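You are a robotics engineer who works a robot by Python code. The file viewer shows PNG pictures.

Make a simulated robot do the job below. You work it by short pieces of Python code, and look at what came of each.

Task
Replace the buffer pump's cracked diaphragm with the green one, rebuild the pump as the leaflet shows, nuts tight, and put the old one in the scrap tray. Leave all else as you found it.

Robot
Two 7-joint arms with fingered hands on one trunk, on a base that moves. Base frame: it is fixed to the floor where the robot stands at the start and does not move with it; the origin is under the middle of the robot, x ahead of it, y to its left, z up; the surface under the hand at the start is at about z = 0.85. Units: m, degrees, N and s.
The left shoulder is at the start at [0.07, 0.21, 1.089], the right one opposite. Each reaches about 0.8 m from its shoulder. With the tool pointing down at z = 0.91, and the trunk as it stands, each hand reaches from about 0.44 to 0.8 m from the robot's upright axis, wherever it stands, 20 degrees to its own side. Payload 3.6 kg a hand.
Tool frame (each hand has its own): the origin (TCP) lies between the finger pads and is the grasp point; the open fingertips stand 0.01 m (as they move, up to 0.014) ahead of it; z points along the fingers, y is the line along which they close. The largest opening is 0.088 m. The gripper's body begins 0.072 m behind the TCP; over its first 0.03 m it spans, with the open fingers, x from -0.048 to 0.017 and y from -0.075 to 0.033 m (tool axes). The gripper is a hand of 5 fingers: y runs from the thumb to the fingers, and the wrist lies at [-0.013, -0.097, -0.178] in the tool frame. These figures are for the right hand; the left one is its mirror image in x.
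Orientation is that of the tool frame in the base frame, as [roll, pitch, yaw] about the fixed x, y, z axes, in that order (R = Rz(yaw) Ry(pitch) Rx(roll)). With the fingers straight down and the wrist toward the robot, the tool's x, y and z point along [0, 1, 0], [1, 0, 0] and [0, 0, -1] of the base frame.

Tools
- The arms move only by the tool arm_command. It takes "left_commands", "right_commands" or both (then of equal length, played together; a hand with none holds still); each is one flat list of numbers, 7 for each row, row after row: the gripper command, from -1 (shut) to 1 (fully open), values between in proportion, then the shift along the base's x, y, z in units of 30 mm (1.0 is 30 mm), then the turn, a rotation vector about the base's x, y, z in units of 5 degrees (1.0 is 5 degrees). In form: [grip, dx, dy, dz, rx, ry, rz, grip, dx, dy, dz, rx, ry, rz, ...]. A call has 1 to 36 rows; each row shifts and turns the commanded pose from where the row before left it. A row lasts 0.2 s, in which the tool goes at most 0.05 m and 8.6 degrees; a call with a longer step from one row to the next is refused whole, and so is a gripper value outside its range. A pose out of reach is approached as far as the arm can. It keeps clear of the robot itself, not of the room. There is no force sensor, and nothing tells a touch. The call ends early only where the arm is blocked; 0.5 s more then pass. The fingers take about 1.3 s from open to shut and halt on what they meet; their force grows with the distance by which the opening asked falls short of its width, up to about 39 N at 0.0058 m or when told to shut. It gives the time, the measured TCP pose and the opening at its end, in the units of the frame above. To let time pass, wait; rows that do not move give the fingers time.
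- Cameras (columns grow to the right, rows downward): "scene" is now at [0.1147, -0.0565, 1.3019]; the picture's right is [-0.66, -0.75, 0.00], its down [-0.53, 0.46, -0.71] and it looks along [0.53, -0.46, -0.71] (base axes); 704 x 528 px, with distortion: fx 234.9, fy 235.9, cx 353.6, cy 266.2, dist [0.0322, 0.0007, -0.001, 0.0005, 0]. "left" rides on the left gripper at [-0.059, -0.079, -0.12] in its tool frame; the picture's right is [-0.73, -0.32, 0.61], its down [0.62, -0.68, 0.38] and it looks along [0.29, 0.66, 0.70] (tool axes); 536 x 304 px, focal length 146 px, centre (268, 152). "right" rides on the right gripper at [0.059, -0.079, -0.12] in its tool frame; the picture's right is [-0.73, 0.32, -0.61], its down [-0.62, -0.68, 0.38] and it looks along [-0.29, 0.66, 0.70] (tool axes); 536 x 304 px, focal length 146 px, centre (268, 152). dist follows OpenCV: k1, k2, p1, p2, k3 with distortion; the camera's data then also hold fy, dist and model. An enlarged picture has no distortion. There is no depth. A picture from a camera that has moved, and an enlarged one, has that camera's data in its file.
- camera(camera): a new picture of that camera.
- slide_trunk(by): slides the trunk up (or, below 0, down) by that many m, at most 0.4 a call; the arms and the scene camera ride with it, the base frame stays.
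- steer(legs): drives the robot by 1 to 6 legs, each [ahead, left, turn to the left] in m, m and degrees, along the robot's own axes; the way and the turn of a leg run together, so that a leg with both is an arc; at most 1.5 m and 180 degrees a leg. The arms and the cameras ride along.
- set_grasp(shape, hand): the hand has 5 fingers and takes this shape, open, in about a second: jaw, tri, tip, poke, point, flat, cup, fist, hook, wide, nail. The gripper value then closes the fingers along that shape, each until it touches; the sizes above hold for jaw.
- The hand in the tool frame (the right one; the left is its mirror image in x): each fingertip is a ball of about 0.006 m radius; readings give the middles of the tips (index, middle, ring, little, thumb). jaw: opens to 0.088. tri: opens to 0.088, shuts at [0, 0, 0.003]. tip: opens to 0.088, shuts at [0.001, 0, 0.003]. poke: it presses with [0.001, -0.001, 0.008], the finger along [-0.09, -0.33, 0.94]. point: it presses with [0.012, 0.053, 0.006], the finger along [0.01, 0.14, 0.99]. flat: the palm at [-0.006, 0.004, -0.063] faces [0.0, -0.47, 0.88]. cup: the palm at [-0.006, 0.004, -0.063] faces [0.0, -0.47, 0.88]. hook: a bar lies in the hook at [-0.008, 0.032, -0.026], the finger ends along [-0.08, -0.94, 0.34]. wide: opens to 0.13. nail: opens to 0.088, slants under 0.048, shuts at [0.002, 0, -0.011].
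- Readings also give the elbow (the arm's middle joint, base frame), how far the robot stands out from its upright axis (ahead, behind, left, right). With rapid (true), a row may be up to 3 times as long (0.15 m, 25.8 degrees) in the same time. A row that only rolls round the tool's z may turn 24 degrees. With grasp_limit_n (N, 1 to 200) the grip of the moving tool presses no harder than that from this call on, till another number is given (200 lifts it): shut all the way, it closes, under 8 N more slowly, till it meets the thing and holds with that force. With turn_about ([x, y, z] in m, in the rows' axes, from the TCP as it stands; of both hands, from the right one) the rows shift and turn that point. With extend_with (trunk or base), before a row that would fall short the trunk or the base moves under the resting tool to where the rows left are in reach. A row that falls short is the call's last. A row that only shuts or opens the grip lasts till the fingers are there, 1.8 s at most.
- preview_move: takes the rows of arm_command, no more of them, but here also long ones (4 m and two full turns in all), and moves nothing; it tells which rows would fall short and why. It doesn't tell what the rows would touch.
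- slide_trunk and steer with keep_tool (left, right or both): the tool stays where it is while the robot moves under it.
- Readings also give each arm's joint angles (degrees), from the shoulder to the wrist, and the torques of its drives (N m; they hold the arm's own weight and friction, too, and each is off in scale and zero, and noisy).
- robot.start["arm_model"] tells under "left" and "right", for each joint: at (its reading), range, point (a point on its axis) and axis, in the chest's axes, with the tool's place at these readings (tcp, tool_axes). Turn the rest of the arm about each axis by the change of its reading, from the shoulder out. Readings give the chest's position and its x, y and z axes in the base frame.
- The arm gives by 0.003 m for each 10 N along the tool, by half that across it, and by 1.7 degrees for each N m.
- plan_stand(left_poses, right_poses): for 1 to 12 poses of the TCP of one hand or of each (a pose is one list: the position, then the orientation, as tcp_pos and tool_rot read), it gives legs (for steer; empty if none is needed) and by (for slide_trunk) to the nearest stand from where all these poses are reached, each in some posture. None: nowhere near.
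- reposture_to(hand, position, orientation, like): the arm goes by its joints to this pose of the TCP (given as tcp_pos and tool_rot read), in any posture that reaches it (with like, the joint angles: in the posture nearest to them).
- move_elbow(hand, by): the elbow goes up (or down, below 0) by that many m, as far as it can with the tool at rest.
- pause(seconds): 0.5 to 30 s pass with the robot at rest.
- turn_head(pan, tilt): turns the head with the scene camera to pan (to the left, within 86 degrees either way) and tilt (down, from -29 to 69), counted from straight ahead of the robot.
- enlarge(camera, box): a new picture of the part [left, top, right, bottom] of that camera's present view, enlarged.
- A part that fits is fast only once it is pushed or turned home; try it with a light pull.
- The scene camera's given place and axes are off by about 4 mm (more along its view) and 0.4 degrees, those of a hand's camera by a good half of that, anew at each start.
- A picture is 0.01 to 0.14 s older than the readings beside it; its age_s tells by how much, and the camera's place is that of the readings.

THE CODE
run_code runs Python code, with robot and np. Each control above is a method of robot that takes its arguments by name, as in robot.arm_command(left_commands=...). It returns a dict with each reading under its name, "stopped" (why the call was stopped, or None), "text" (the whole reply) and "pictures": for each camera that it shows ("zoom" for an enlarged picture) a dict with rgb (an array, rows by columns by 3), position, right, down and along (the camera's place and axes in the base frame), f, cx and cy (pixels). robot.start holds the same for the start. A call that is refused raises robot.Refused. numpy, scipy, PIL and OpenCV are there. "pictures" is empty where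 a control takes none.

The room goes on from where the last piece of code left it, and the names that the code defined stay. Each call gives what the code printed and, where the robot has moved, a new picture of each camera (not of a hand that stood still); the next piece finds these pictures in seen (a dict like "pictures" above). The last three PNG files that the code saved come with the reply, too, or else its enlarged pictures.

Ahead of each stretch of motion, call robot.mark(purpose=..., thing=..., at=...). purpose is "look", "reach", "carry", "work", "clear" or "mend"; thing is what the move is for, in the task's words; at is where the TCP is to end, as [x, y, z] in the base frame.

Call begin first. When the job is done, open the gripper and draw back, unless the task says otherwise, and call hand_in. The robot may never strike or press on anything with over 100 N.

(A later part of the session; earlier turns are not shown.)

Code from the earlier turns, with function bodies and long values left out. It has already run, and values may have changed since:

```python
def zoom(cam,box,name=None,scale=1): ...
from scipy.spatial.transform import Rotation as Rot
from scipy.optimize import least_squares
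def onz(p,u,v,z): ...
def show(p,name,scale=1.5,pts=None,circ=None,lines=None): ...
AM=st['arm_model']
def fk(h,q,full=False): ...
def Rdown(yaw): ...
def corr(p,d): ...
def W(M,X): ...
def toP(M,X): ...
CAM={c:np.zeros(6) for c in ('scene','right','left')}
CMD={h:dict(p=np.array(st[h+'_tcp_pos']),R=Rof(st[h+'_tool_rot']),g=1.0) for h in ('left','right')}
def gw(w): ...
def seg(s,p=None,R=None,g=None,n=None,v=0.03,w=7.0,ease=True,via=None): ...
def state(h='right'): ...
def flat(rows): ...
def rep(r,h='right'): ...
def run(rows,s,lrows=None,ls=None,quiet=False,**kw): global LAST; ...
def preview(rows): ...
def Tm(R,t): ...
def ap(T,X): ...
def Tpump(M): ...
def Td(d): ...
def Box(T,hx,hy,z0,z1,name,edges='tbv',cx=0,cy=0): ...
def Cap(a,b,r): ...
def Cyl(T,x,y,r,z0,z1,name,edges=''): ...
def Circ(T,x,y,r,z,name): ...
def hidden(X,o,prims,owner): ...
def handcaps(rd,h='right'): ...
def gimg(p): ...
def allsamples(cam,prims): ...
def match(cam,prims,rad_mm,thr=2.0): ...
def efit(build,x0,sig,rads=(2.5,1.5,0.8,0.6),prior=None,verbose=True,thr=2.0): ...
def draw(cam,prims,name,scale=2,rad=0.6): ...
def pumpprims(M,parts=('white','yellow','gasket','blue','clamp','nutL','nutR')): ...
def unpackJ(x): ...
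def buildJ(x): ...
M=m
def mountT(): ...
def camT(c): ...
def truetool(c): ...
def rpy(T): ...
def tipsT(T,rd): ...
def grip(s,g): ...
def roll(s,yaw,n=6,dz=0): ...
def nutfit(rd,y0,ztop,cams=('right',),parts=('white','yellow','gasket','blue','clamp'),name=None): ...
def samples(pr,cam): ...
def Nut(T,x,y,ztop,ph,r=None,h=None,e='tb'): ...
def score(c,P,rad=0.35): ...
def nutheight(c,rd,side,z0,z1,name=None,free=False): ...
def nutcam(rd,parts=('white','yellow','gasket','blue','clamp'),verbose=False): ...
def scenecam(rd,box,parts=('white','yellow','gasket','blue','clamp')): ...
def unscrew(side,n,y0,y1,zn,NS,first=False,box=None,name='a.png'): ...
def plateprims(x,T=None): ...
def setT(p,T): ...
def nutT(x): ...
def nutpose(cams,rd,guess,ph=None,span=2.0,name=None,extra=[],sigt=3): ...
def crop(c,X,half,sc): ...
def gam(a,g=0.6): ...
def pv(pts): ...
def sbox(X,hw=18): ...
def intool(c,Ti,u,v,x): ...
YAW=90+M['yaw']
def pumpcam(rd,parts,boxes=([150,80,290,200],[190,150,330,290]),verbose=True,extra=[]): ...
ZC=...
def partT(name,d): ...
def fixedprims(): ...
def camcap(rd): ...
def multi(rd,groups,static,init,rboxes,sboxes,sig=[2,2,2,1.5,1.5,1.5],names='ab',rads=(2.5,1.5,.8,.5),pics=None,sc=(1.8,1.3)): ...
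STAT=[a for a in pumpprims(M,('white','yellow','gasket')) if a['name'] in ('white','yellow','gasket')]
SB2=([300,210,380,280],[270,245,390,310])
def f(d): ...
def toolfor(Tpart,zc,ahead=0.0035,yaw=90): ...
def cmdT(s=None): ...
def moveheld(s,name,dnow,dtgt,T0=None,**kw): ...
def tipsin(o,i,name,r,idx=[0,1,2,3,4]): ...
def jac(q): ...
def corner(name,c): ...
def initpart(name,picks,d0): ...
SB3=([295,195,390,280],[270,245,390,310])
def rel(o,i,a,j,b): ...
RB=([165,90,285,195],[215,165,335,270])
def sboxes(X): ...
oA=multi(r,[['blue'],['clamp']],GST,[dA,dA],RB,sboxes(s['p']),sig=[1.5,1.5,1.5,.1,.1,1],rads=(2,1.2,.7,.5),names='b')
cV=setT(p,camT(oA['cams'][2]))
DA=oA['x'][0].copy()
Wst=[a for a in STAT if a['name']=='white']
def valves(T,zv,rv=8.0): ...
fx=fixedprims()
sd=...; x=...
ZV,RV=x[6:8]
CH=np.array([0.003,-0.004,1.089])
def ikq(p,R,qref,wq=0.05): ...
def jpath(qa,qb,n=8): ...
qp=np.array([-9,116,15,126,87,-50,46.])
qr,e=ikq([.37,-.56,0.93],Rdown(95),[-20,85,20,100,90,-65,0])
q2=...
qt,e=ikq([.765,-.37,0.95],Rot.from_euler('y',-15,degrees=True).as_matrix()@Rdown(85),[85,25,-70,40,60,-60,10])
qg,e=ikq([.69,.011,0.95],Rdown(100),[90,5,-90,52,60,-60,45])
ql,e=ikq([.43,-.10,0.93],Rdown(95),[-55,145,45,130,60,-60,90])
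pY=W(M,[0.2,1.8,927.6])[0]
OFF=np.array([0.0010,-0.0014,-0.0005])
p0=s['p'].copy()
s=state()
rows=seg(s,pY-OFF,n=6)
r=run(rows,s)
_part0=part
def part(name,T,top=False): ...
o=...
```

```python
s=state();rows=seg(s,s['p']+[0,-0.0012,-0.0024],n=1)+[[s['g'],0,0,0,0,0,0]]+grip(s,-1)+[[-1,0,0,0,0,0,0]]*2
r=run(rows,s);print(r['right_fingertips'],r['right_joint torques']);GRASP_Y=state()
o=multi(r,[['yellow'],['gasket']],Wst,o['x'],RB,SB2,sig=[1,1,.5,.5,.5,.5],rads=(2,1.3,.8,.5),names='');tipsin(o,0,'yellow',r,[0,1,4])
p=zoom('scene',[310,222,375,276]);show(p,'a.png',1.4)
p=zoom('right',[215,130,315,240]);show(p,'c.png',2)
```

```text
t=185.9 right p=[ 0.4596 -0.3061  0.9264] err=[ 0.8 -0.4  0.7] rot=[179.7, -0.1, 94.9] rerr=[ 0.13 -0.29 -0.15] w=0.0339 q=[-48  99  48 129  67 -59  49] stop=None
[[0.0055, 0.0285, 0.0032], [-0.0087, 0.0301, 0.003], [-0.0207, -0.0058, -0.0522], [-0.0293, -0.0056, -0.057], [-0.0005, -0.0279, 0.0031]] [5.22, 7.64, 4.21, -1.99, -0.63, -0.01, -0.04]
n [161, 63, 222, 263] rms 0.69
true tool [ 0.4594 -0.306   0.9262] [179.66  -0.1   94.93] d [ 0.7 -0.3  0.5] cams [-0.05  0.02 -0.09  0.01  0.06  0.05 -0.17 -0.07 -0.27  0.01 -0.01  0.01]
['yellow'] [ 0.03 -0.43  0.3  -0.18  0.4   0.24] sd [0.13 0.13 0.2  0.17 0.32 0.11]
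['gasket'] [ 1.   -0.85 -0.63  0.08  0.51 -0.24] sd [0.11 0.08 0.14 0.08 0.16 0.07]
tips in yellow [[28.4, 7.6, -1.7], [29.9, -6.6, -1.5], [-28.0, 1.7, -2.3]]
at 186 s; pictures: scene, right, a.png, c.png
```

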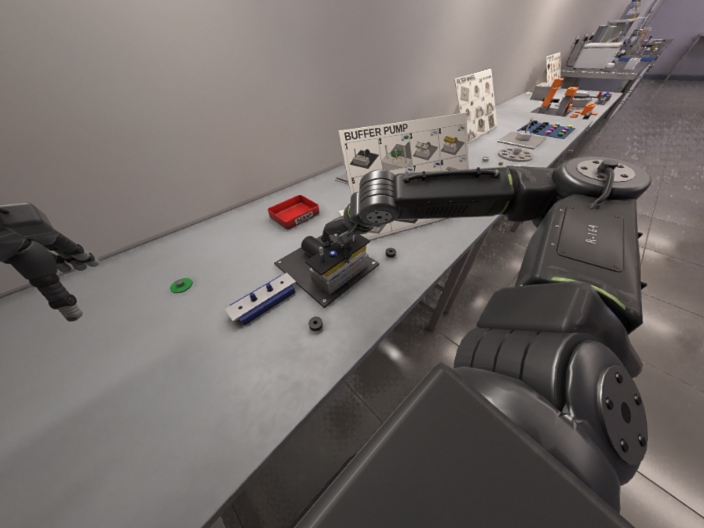

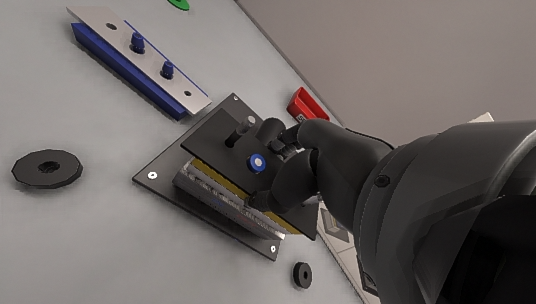

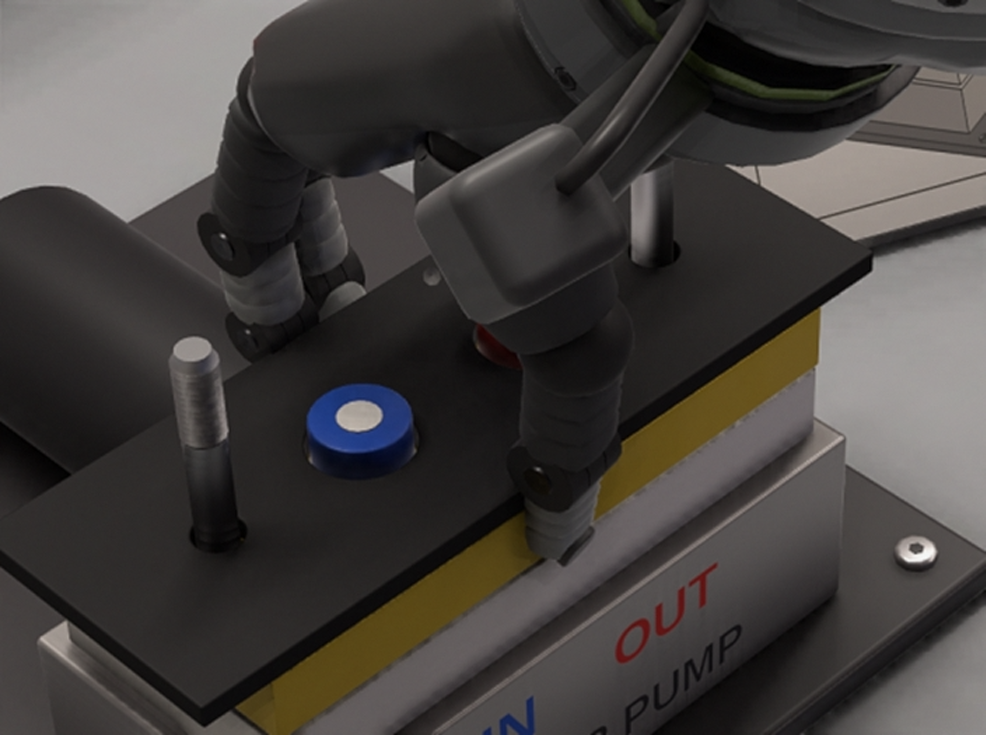

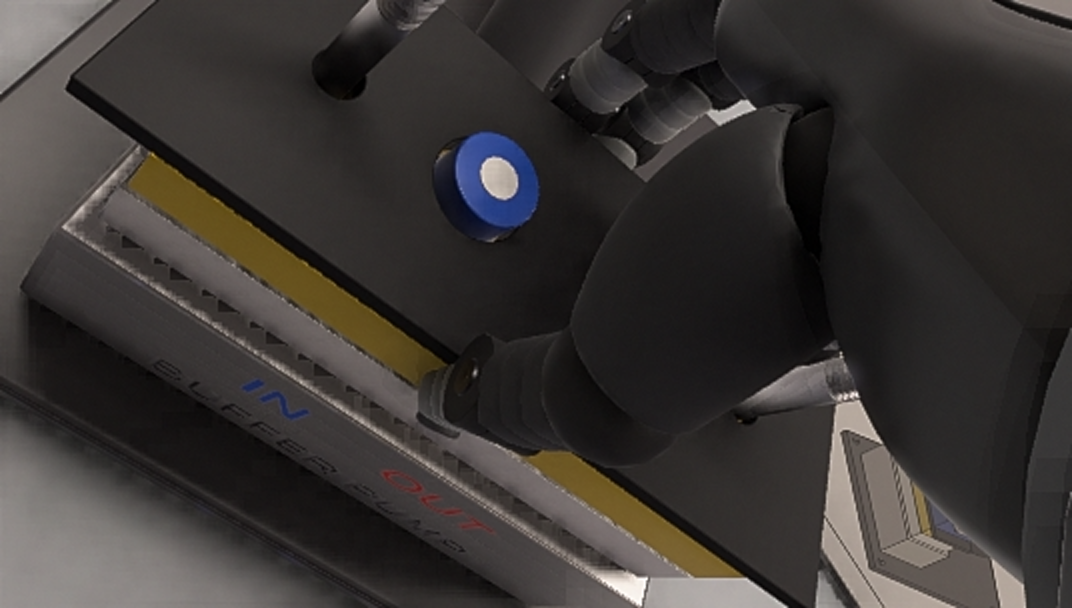

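```python
robot.mark(purpose='carry',thing='yellow valve plate with valves and gasket',at=[0.425,-0.112,0.862])
s=state();rows=seg(s,s['p']+[0,0,0.016],n=4)
r=run(rows,s);print(r['right_fingertips'],r['right_joint torques'])
p=zoom('scene',[305,218,380,280]);show(p,'a.png',1.4)
o=multi(r,[['yellow'],['gasket']],Wst,o['x']+[0,0,14,0,0,0],RB,SB2,sig=[1,1,2,.7,.7,.5],rads=(2.5,1.5,.8,.5),names='');tipsin(o,0,'yellow',r,[0,1,4])
```

```text
t=187.2 right p=[ 0.4605 -0.3069  0.941 ] err=[ 1.7 -1.2 -0.7] rot=[179.9, -0.1, 94.6] rerr=[ 0.11 -0.09 -0.45] w=0.031 q=[-46  99  49 128  70 -61  48] stop=None
[[0.0065, 0.0272, 0.0031], [-0.006, 0.0282, 0.0042], [-0.0209, -0.0047, -0.0553], [-0.031, -0.0052, -0.059], [-0.0003, -0.029, 0.003]] [6.22, 8.34, 4.83, -3.3, -0.94, -0.33, -0.22]
n [182, 77, 266, 303] rms 0.73
true tool [ 0.4598 -0.3069  0.9414] [179.81  -0.11  94.61] d [ 1.  -1.3 -0.3] cams [-0.02 -0.07 -0.04  0.05  0.04 -0.03 -0.21  0.12 -0.7   0.02 -0.    0.01]
['yellow'] [ 0.07 -1.11 13.32 -0.47  0.19 -0.58] sd [0.14 0.14 0.23 0.19 0.37 0.12]
['gasket'] [ 0.66 -0.98 13.02  0.07  1.07 -0.29] sd [0.11 0.09 0.14 0.08 0.13 0.06]
tips in yellow [[27.2, 8.6, 0.5], [28.3, -3.9, -0.8], [-29.0, 1.3, 0.1]]
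at 187 s; pictures: scene, right, a.png
```

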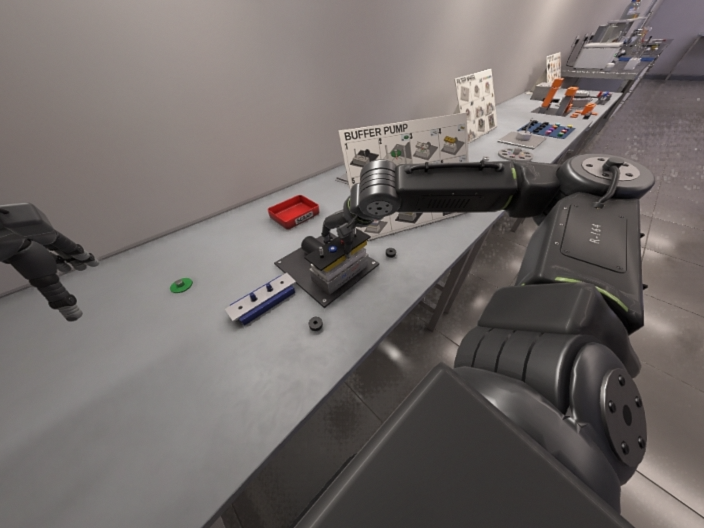

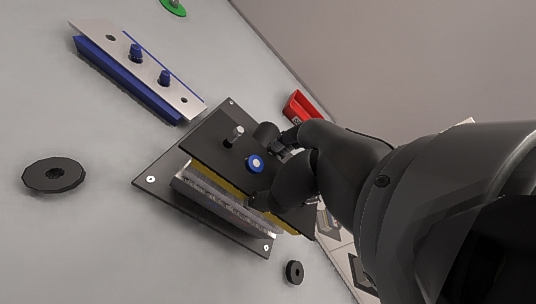

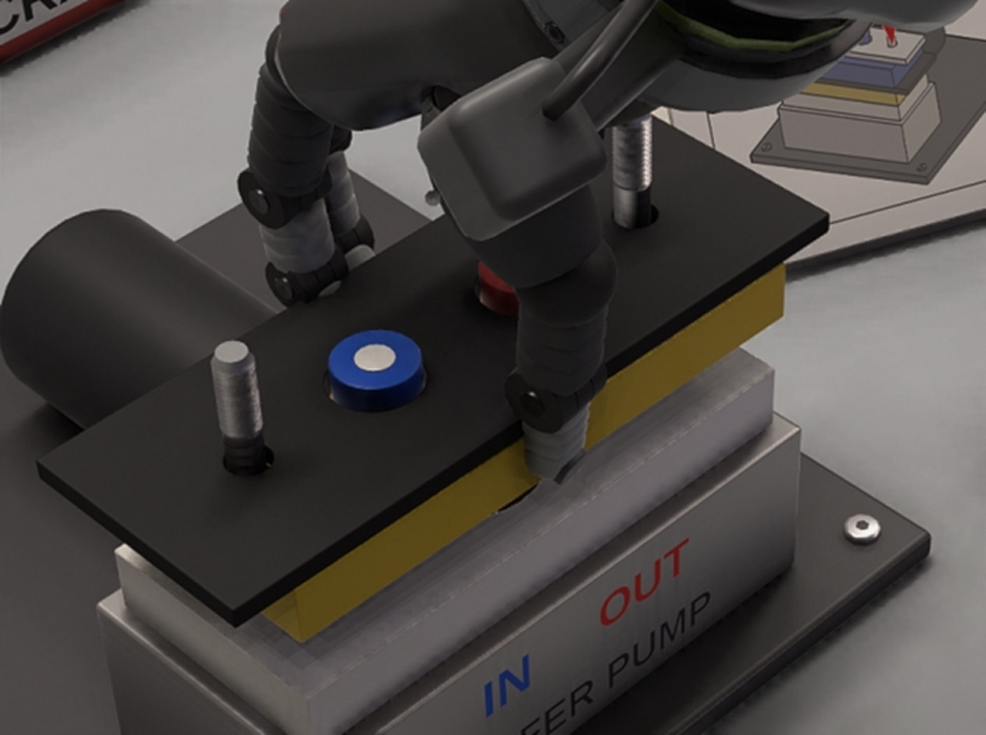

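```python
s=state();rows=seg(s,s['p']+[0,0.0005,0.055],n=9)
r=run(rows,s);print(r['right_fingertips'],r['right_joint torques'])
o=multi(r,[['yellow'],['gasket']],Wst,o['x']+[0,0,54,0,0,0],RB,SB3,sig=[2,2,3,1.5,1.5,1.5],rads=(3.5,2.5,1.5,.8,.5),names='ab',sc=(1.8,1.5));tipsin(o,0,'yellow',r,[0,1,4]);rel(o,0,'yellow',1,'gasket')
```

```text
t=189.4 right p=[ 0.4597 -0.3071  0.9955] err=[ 0.9 -1.9 -1.2] rot=[179.9, 0.0, 94.6] rerr=[ 0.01 -0.1  -0.45] w=0.0305 q=[-39 101  52 126  79 -67  44] stop=None
[[0.005, 0.0259, 0.003], [-0.006, 0.0282, 0.0042], [-0.0209, -0.0047, -0.0553], [-0.031, -0.0052, -0.059], [-0.0055, -0.0286, 0.0027]] [6.31, 9.79, 4.47, -1.29, -0.35, 0.31, 0.04]
n [102, 95, 238, 211] rms 0.83
true tool [ 0.4594 -0.3071  0.9971] [179.82  -0.    94.58] d [ 0.6 -2.   0.4] cams [-0.12  0.13  0.21 -0.05 -0.06  0.   -0.01  0.19  0.31  0.02 -0.01 -0.02]
['yellow'] [-0.18 -2.1  67.27 -2.1  -1.99  0.76] sd [0.19 0.2  0.34 0.27 0.64 0.16]
['gasket'] [ 0.37 -2.72 67.67  1.7   1.51  2.5 ] sd [0.18 0.16 0.21 0.08 0.15 0.09]
tips in yellow [[26.0, 7.2, 1.5], [28.1, -3.8, -0.2], [-28.6, -2.5, 3.1]]
gasket rel to yellow [ 0.88 -0.99  0.35] [3.86 3.44 1.74]
at 189 s; pictures: scene, right, a.png, b.png
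```

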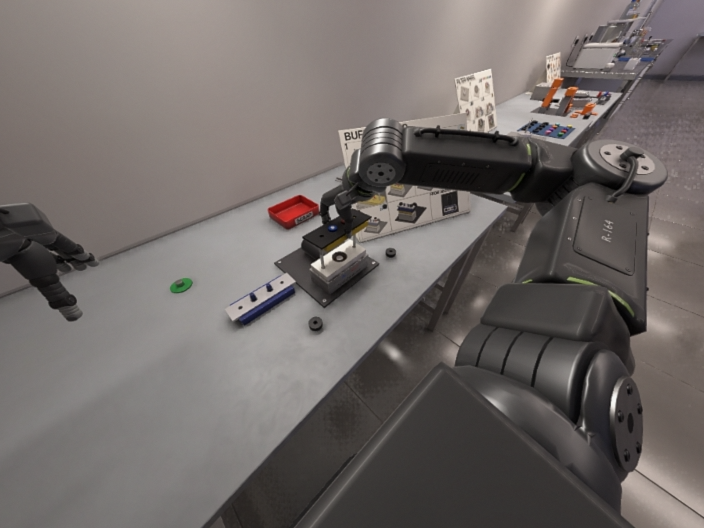

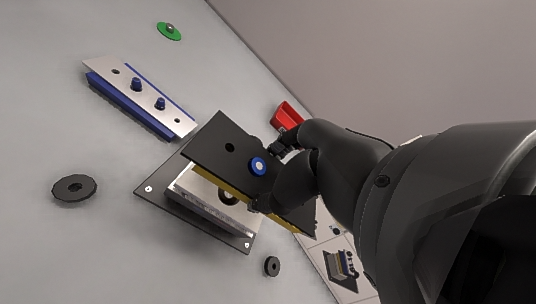

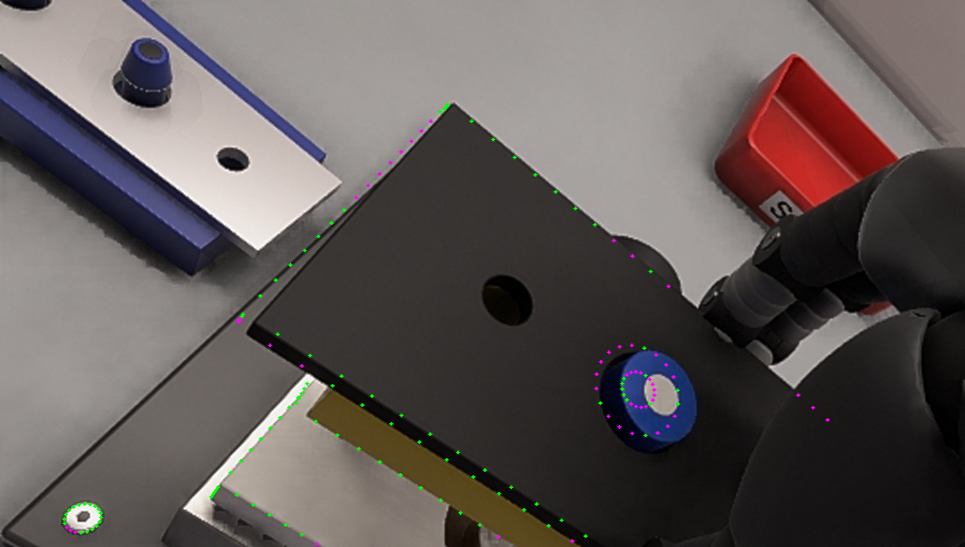

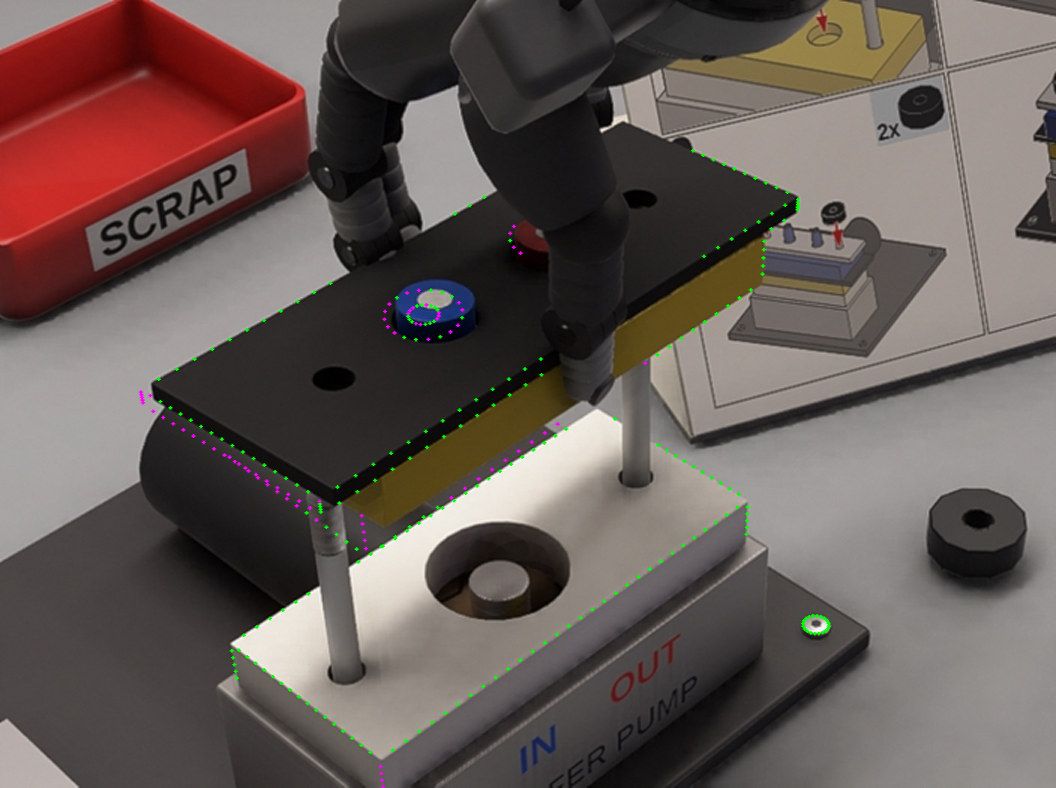

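```python
ca,cb=o['cams'][2],o['cams'][0]
dg=initpart('gasket',[(ca,1.5,'BL',152,382),(ca,1.5,'FL',337,488),(ca,1.5,'FR',798,197),(ca,1.5,'BR',622,121),(cb,1.8,'BL',452,102),(cb,1.8,'FL',250,324)],[0,0,67,0,0,0])
def carry_d(a,da,b):
    C=Tm(np.eye(3),[0,0,ZC[b]()/1000]);T=np.linalg.inv(C)@np.linalg.inv(Tpump(M))@partT(a,da)@C
    return np.r_[T[:3,3]*1000,np.degrees(Rot.from_matrix(T[:3,:3]).as_rotvec())]
o=multi(r,[['yellow'],['gasket']],Wst,[carry_d('gasket',dg,'yellow'),dg],None,None,pics=o['pics'],sig=[1,1,.5,.3,.3,1],rads=(1.5,1,.7,.5),names='b',sc=(1.8,1.3));tipsin(o,0,'yellow',r,[0,1,4]);rel(o,0,'yellow',1,'gasket')
```

```text
gasket init [-0.47 -4.08 68.7   3.32  1.53  3.93] res 1.9
n [144, 103, 284, 243] rms 0.76
true tool [ 0.4593 -0.3073  0.997 ] [179.76  -0.06  94.59] d [ 0.5 -2.2  0.3] cams [-0.01  0.53  0.21  0.01 -0.07  0.05 -0.56 -0.36 -0.4  -0.01  0.03 -0.02]
['yellow'] [-0.62 -3.74 69.01  3.24  1.67  3.43] sd [0.16 0.17 0.22 0.17 0.26 0.12]
['gasket'] [ 0.2  -4.14 68.43  2.99  1.58  3.66] sd [0.14 0.12 0.16 0.07 0.12 0.07]
tips in yellow [[26.7, 7.5, 0.7], [28.3, -3.7, 0.1], [-28.4, 0.4, -0.4]]
gasket rel to yellow [ 0.55  0.07 -0.54] [-0.25 -0.08  0.23]
at 189 s; pictures: b.png
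```

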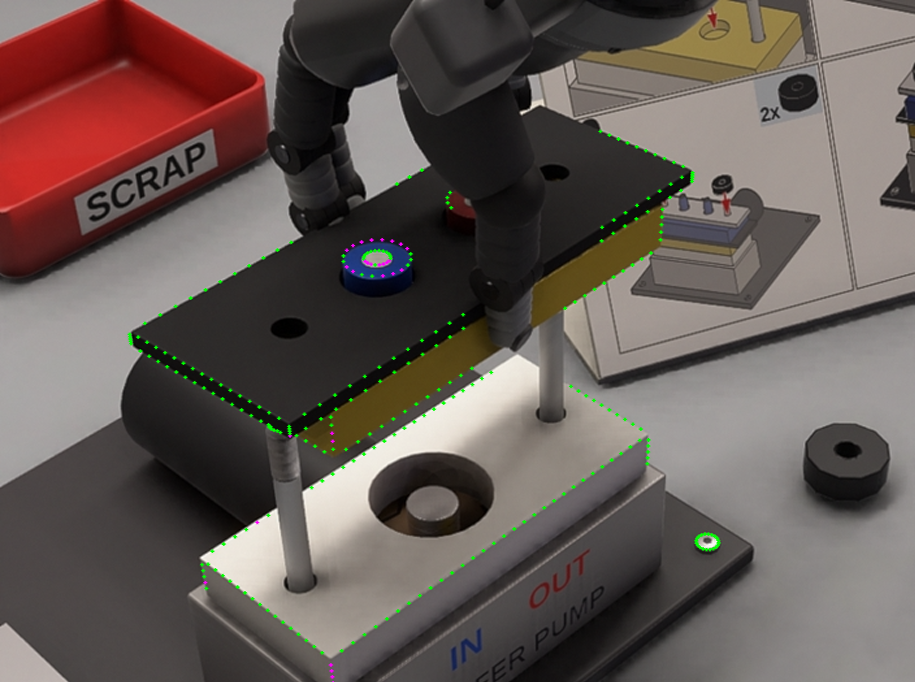

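```python
dn=o['x'][0].copy();dn[3:5]=[3.1,1.6];T0=cmdT()
for tx,ty in [(0.425,-0.112),(0.425,-0.118)]:
    s=state();tY=toP(M,[tx,ty,0])[0]
    rows=moveheld(s,'yellow',dn,[-0.6,0,73,0,0,3.4],T0,n=2)
    T=partT('yellow',[tY[0],tY[1],-60,0,0,2.0])@np.linalg.inv(partT('yellow',dn))@T0
    rows+=seg(s,T[:3,3],T[:3,:3],via=[[s['p'][0]-0.005,-0.2,s['p'][2]+0.012],[T[0,3],T[1,3],s['p'][2]+0.02],[T[0,3],T[1,3],0.97]],v=0.026)
    txt=robot.preview_move(right_commands=flat(rows+[[s['g'],0.0,0.1,-0.33,0,0,0]]))['text'];print(tx,txt[:150])
    if txt.startswith('every'): break
else: raise RuntimeError
print((np.cumsum(np.array(rows)[:,1:4]*0.03,0)+CMD['right']['p']).round(3).tolist())
robot.mark(purpose='carry',thing='yellow valve plate with valves and gasket',at=[float(a) for a in s['p']])
r=run(rows,s);print(r['right_fingertips'],r['right_joint torques'])
AST=part('blue',partT('blue',DA))+part('clamp',partT('clamp',oA['x'][1]))
AST0=[dict(a,e='') for a in AST]
oY=multi(r,[['yellow'],['gasket']],Wst+AST0,[[tY[0],tY[1],-60,0,0,2],[tY[0]+.5,tY[1],-60,0,0,2]],RB,sboxes(s['p']),sig=[2,2,2,1.5,1.5,1.5],rads=(3,2,1.2,.7,.5),names='ab');tipsin(oY,0,'yellow',r,[0,1,4]);rel(oY,0,'yellow',1,'gasket')
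```

```text
0.425 every row is in reach
right fingertips at the last pose, as now bent (base frame): [[0.451, -0.098, 0.855], [0.453, -0.109, 0.855], [0.42, -0.122, 0.9
[[0.459, -0.303, 0.999], [0.458, -0.301, 1.0], [0.458, -0.292, 1.001], [0.457, -0.278, 1.003], [0.455, -0.262, 1.005], [0.453, -0.243, 1.006], [0.45, -0.222, 1.007], [0.446, -0.199, 1.008], [0.441, -0.176, 1.006], [0.436, -0.152, 1.0], [0.431, -0.131, 0.988], [0.428, -0.117, 0.969], [0.426, -0.11, 0.947], [0.425, -0.107, 0.926], [0.425, -0.106, 0.907], [0.424, -0.106, 0.89], [0.424, -0.106, 0.877], [0.424, -0.106, 0.867]]
t=193.6 right p=[ 0.4256 -0.1056  0.8711] err=[ 1.2 -0.   3.8] rot=[177.7, 2.7, 93.2] rerr=[ 0.39 -0.6  -0.34] w=0.0244 q=[-61 147  50 137  48 -69 111] stop=None
[[0.0069, 0.0224, 0.004], [-0.0033, 0.0276, 0.0047], [-0.0209, -0.0047, -0.0553], [-0.031, -0.0052, -0.059], [-0.0256, -0.0237, -0.0035]] [6.49, 1.91, 1.8, -0.3, 0.21, -0.28, -0.22]
n [34, 69, 28, 99] rms 0.75
true tool [ 0.4261 -0.1078  0.8722] [177.81   2.97  93.45] d [ 1.6 -2.3  4.8] cams [ 2.06  0.42 -0.37 -0.02  0.1  -0.07 -0.25 -0.38 -0.44 -0.    0.   -0.02]
['yellow'] [-22.32 197.9  -57.1    0.24   0.8   -0.19] sd [0.35 0.32 0.63 0.9  1.05 0.49]
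['gasket'] [-17.89 193.62 -60.15  -0.81   0.17   3.8 ] sd [0.35 0.29 0.68 0.73 0.63 0.22]
tips in yellow [[27.9, 10.4, 1.3], [33.0, 0.1, 1.5], [-19.1, -20.9, 8.2]]
gasket rel to yellow [ 4.35 -4.23 -2.97] [-1.08 -0.63  3.98]
at 194 s; pictures: scene, right, a.png, b.png
```

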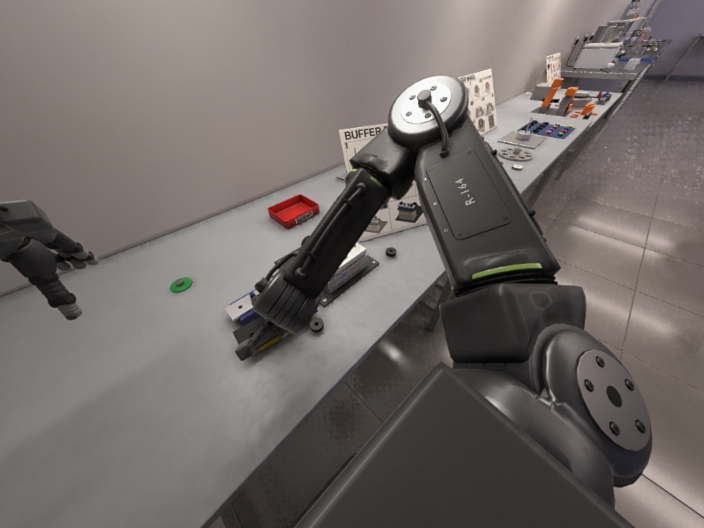

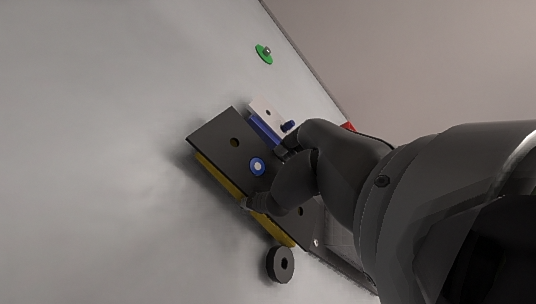

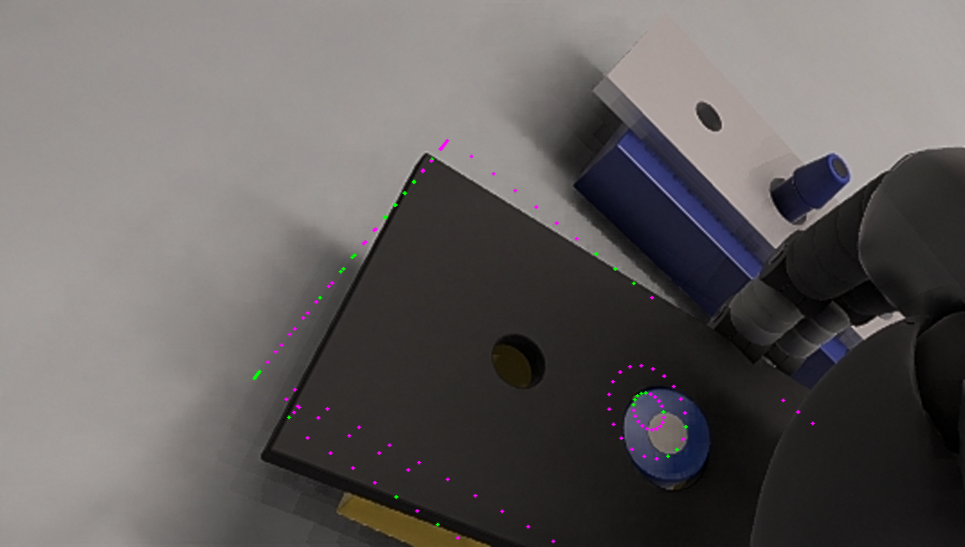

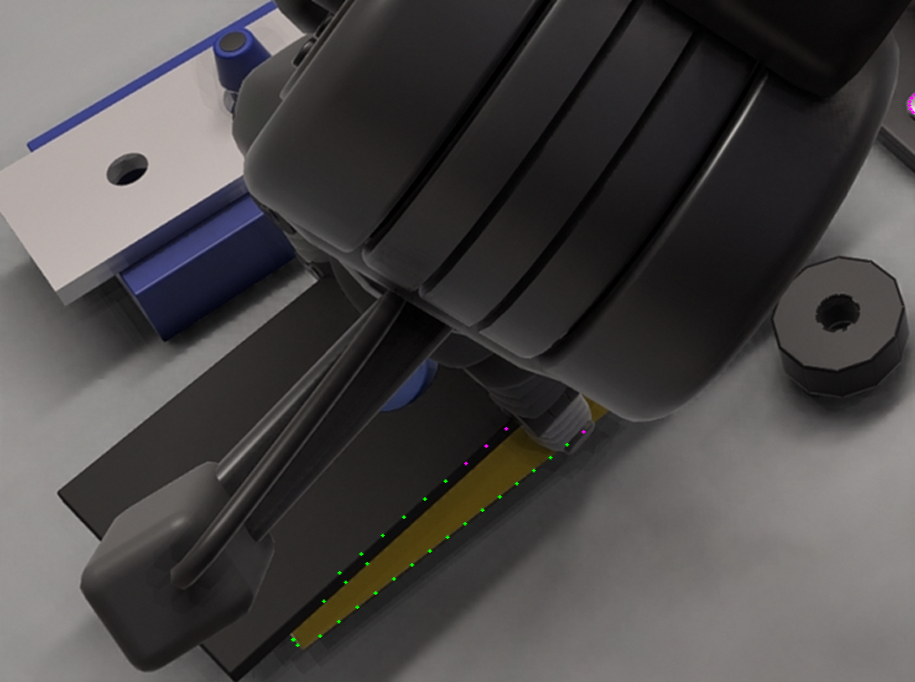

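```python
r=robot.pause(seconds=0.5);rep(r);print(r['right_fingertips'],r['right_joint torques'])
pa=zoom('right',[170,90,340,290]);show(pa,'a.png',2.4)
pb=zoom('scene',[220,285,330,370]);show(pb,'b.png',1.4)
pc=zoom('right',[215,140,315,240]);show(pc,'c.png',2)
```

```text
t=196.5 right p=[ 0.426  -0.1069  0.8722] err=[ 1.6 -1.3  4.9] rot=[177.6, 3.2, 93.1] rerr=[-0.1  -0.73 -0.44] w=0.028 q=[-61 147  50 138  48 -69 111] stop=None
[[0.0069, 0.0248, 0.0044], [-0.0072, 0.0262, 0.0039], [-0.0209, -0.0047, -0.0553], [-0.031, -0.0052, -0.059], [0.0059, -0.0318, 0.0021]] [5.92, 3.06, 2.4, -0.18, 0.2, 0.33, -0.02]
at 197 s; pictures: scene, a.png, b.png, c.png
```

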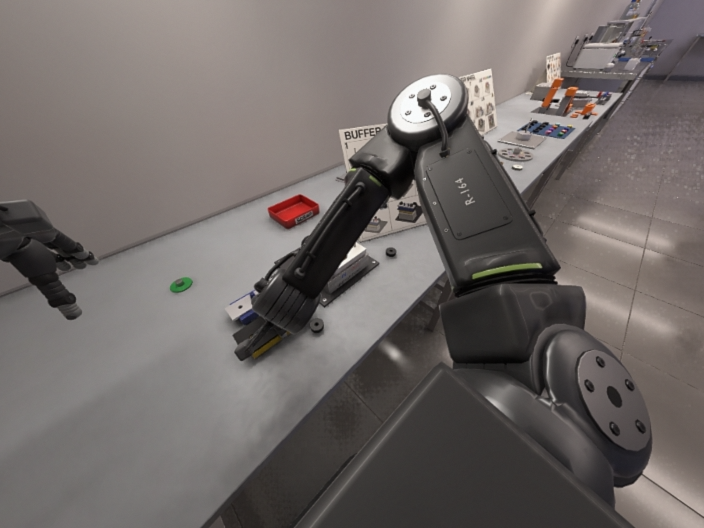

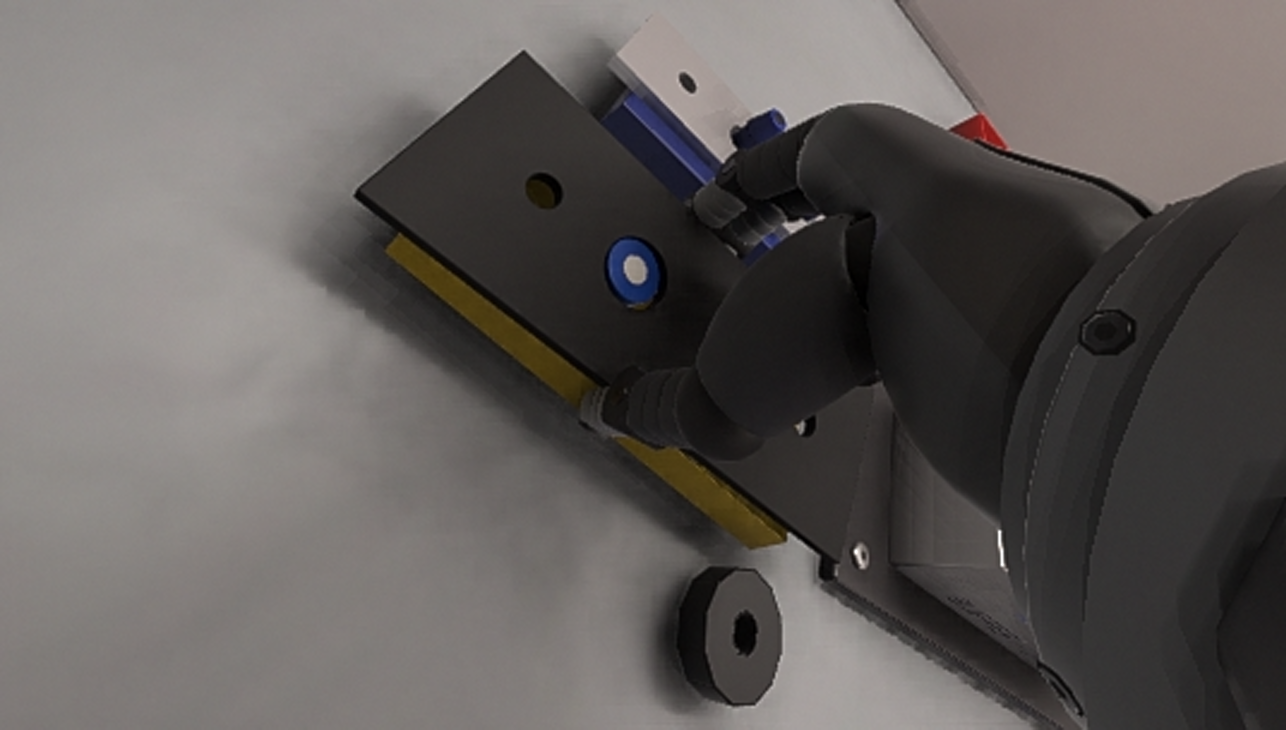

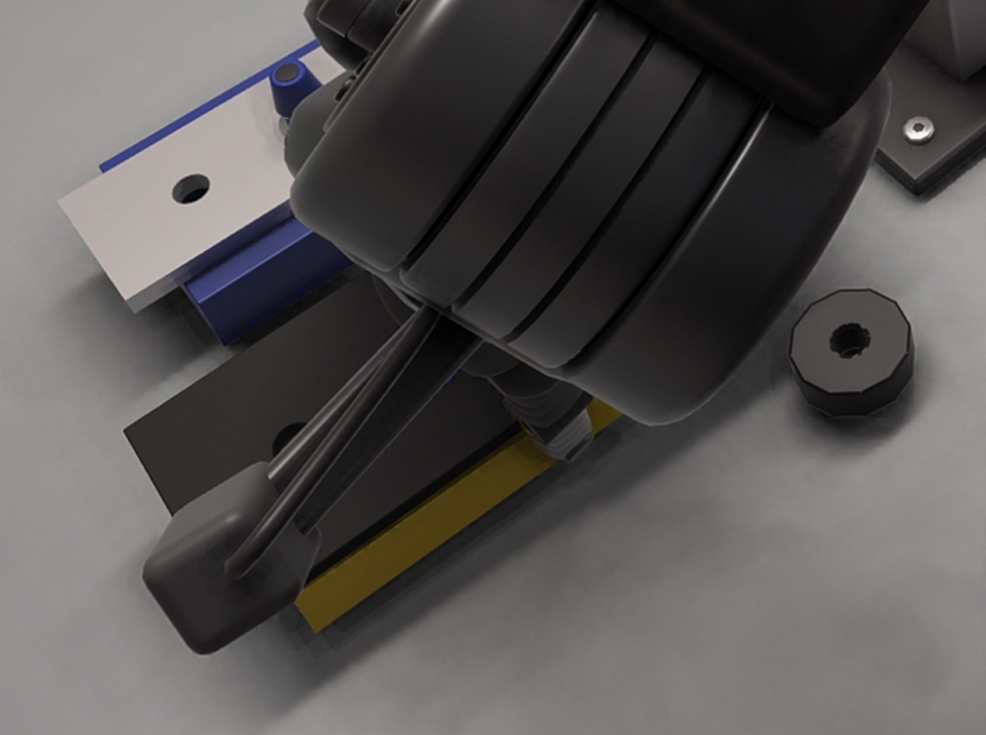

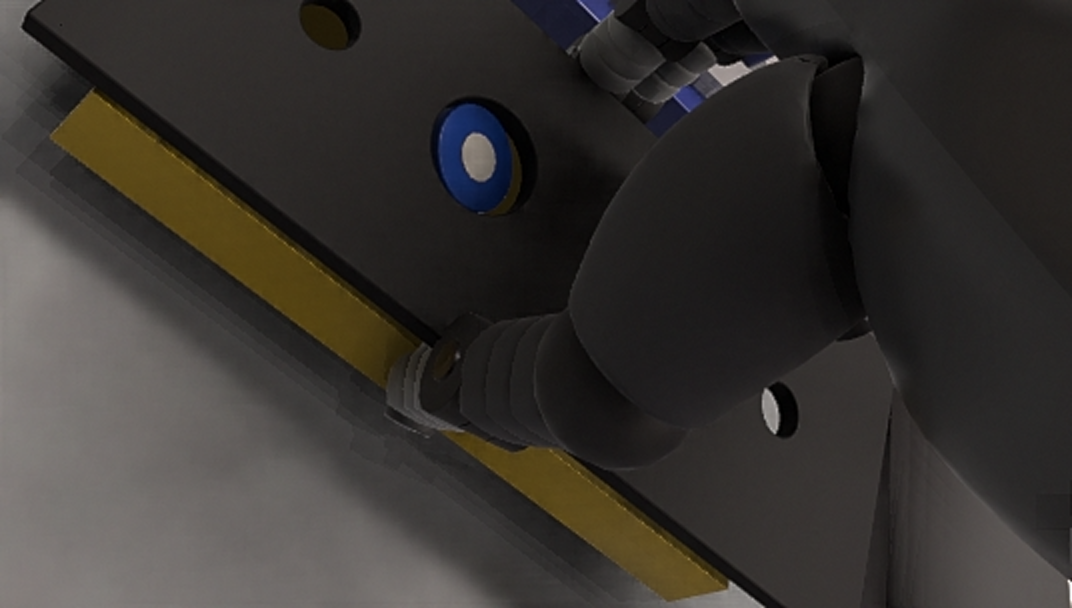

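```python
pd=zoom('scene',[300,225,390,300])
fx=fixedprims();hc=handcaps(r);cc=camcap(r)
x,sd=efit(lambda x:[(corr(pb,CAM['scene']+x),AST+fx+hc+cc),(corr(pd,CAM['scene']+x),fx+Wst+hc+cc)],np.zeros(6),[.7,.7,.7,.08,.08,.08],rads=(2,1,.6));print(x);cb_=corr(pb,CAM['scene']+x)
x,sd=efit(lambda x:[(corr(pa,CAM['right']+x),AST+fx+hc+[Box(partT('gasket',[tY[0],tY[1],-55,0,0,2]),32,84,930,940,'g','')])],np.zeros(6),[.7,.7,.7,.08,.08,.08],rads=(2,1,.6));print(x);ca_=corr(pa,CAM['right']+x)
dg=initpart('gasket',[(ca_,2.4,'BL',524,50),(ca_,2.4,'FL',357,190),(ca_,2.4,'FR',838,560),(cb_,1.4,'BL',123,431)],[tY[0],tY[1],-58,0,0,0])
dy=initpart('yellow',[(ca_,2.4,'FLu',386,253),(ca_,2.4,'FRu',751,549),(ca_,2.4,'FR',787,541),(cb_,1.4,'FLu',316,633),(cb_,1.4,'FL',300,603)],[tY[0],tY[1],-65,0,0,0])
oY=multi(r,[['yellow'],['gasket']],Wst+AST,[dy,dg],None,None,pics=([pa,pc],[pb,pd]),sig=[1,1,1,1,1,1],rads=(1.5,1,.7,.5),names='ab',sc=(2.4,1.4));tipsin(oY,0,'yellow',r,[0,1,4]);tipsin(oY,1,'gasket',r,[0,1,4]);rel(oY,0,'yellow',1,'gasket')
```

```text
n [137, 69] rms 0.68
[ 0.1419 -0.5002 -1.3484 -0.0127 -0.0265  0.0732]
n [65] rms 0.74
[ 0.0055  1.9352  0.4143 -0.0877  0.0061  0.0062]
gasket init [-19.76 201.18 -58.32  -4.21 -13.55  -5.14] res 5.2
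yellow init [-24.52 202.89 -57.24   4.64   0.59  -3.03] res 2.3
n [121, 33, 145, 68] rms 0.82
true tool [ 0.4243 -0.1072  0.8713] [177.55   3.24  93.09] d [-0.1 -1.6  4. ] cams [ 1.02  0.31  0.05 -0.01  0.05  0.02  0.12 -0.51 -1.36 -0.01 -0.02  0.07]
['yellow'] [-23.7  202.22 -56.36   5.01   0.8   -3.04] sd [0.35 0.36 0.51 0.63 0.76 0.33]
['gasket'] [-19.6  200.54 -58.7   -4.69 -13.    -5.82] sd [0.4  0.37 0.49 0.64 0.74 0.27]
tips in yellow [[29.8, 8.0, -1.0], [31.5, -5.8, 1.6], [-26.8, 5.6, -1.8]]
tips in gasket [[22.7, 11.5, -12.8], [25.2, -2.4, -13.0], [-32.3, 5.9, -0.3]]
gasket rel to yellow [ 4.06 -0.82 -2.17] [ -9.28 -14.18  -2.25]
at 197 s; pictures: a.png, b.png
```

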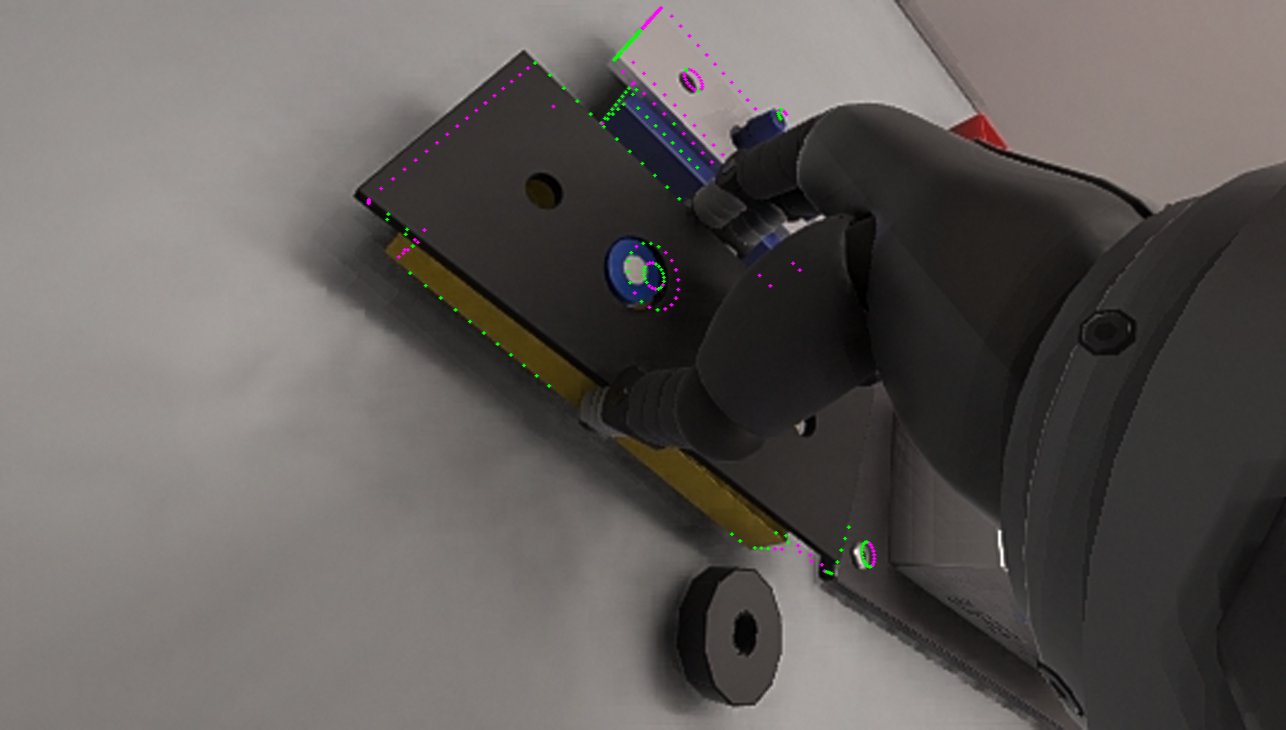

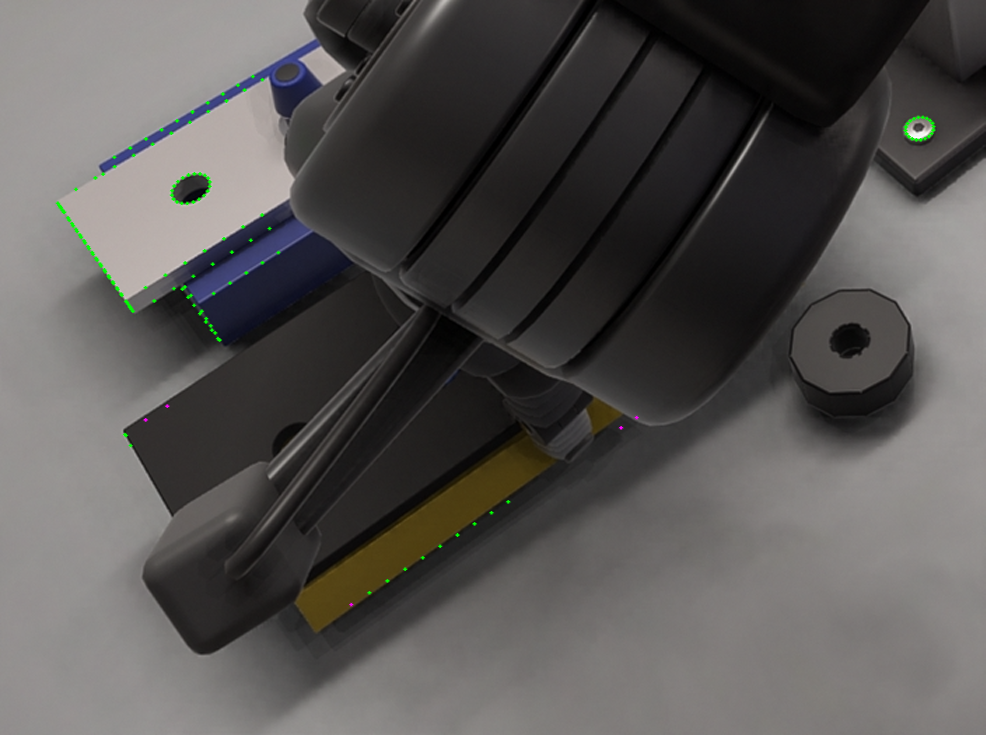

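```python
r0_=robot.camera(camera='right')
pa=zoom('right',[180,92,290,200]);show(pa,'a.png',2.4)
pc=zoom('right',[250,190,340,285]);show(pc,'c.png',2.2)
pb=zoom('scene',[228,320,298,372]);show(pb,'b.png',1.4)
print(pa['position'],pc['position'],pa['age_s'])
```

```text
[ 0.3369 -0.0448  0.9839] [ 0.3369 -0.0448  0.9839] 0.028
at 197 s; pictures: a.png, c.png, b.png
```

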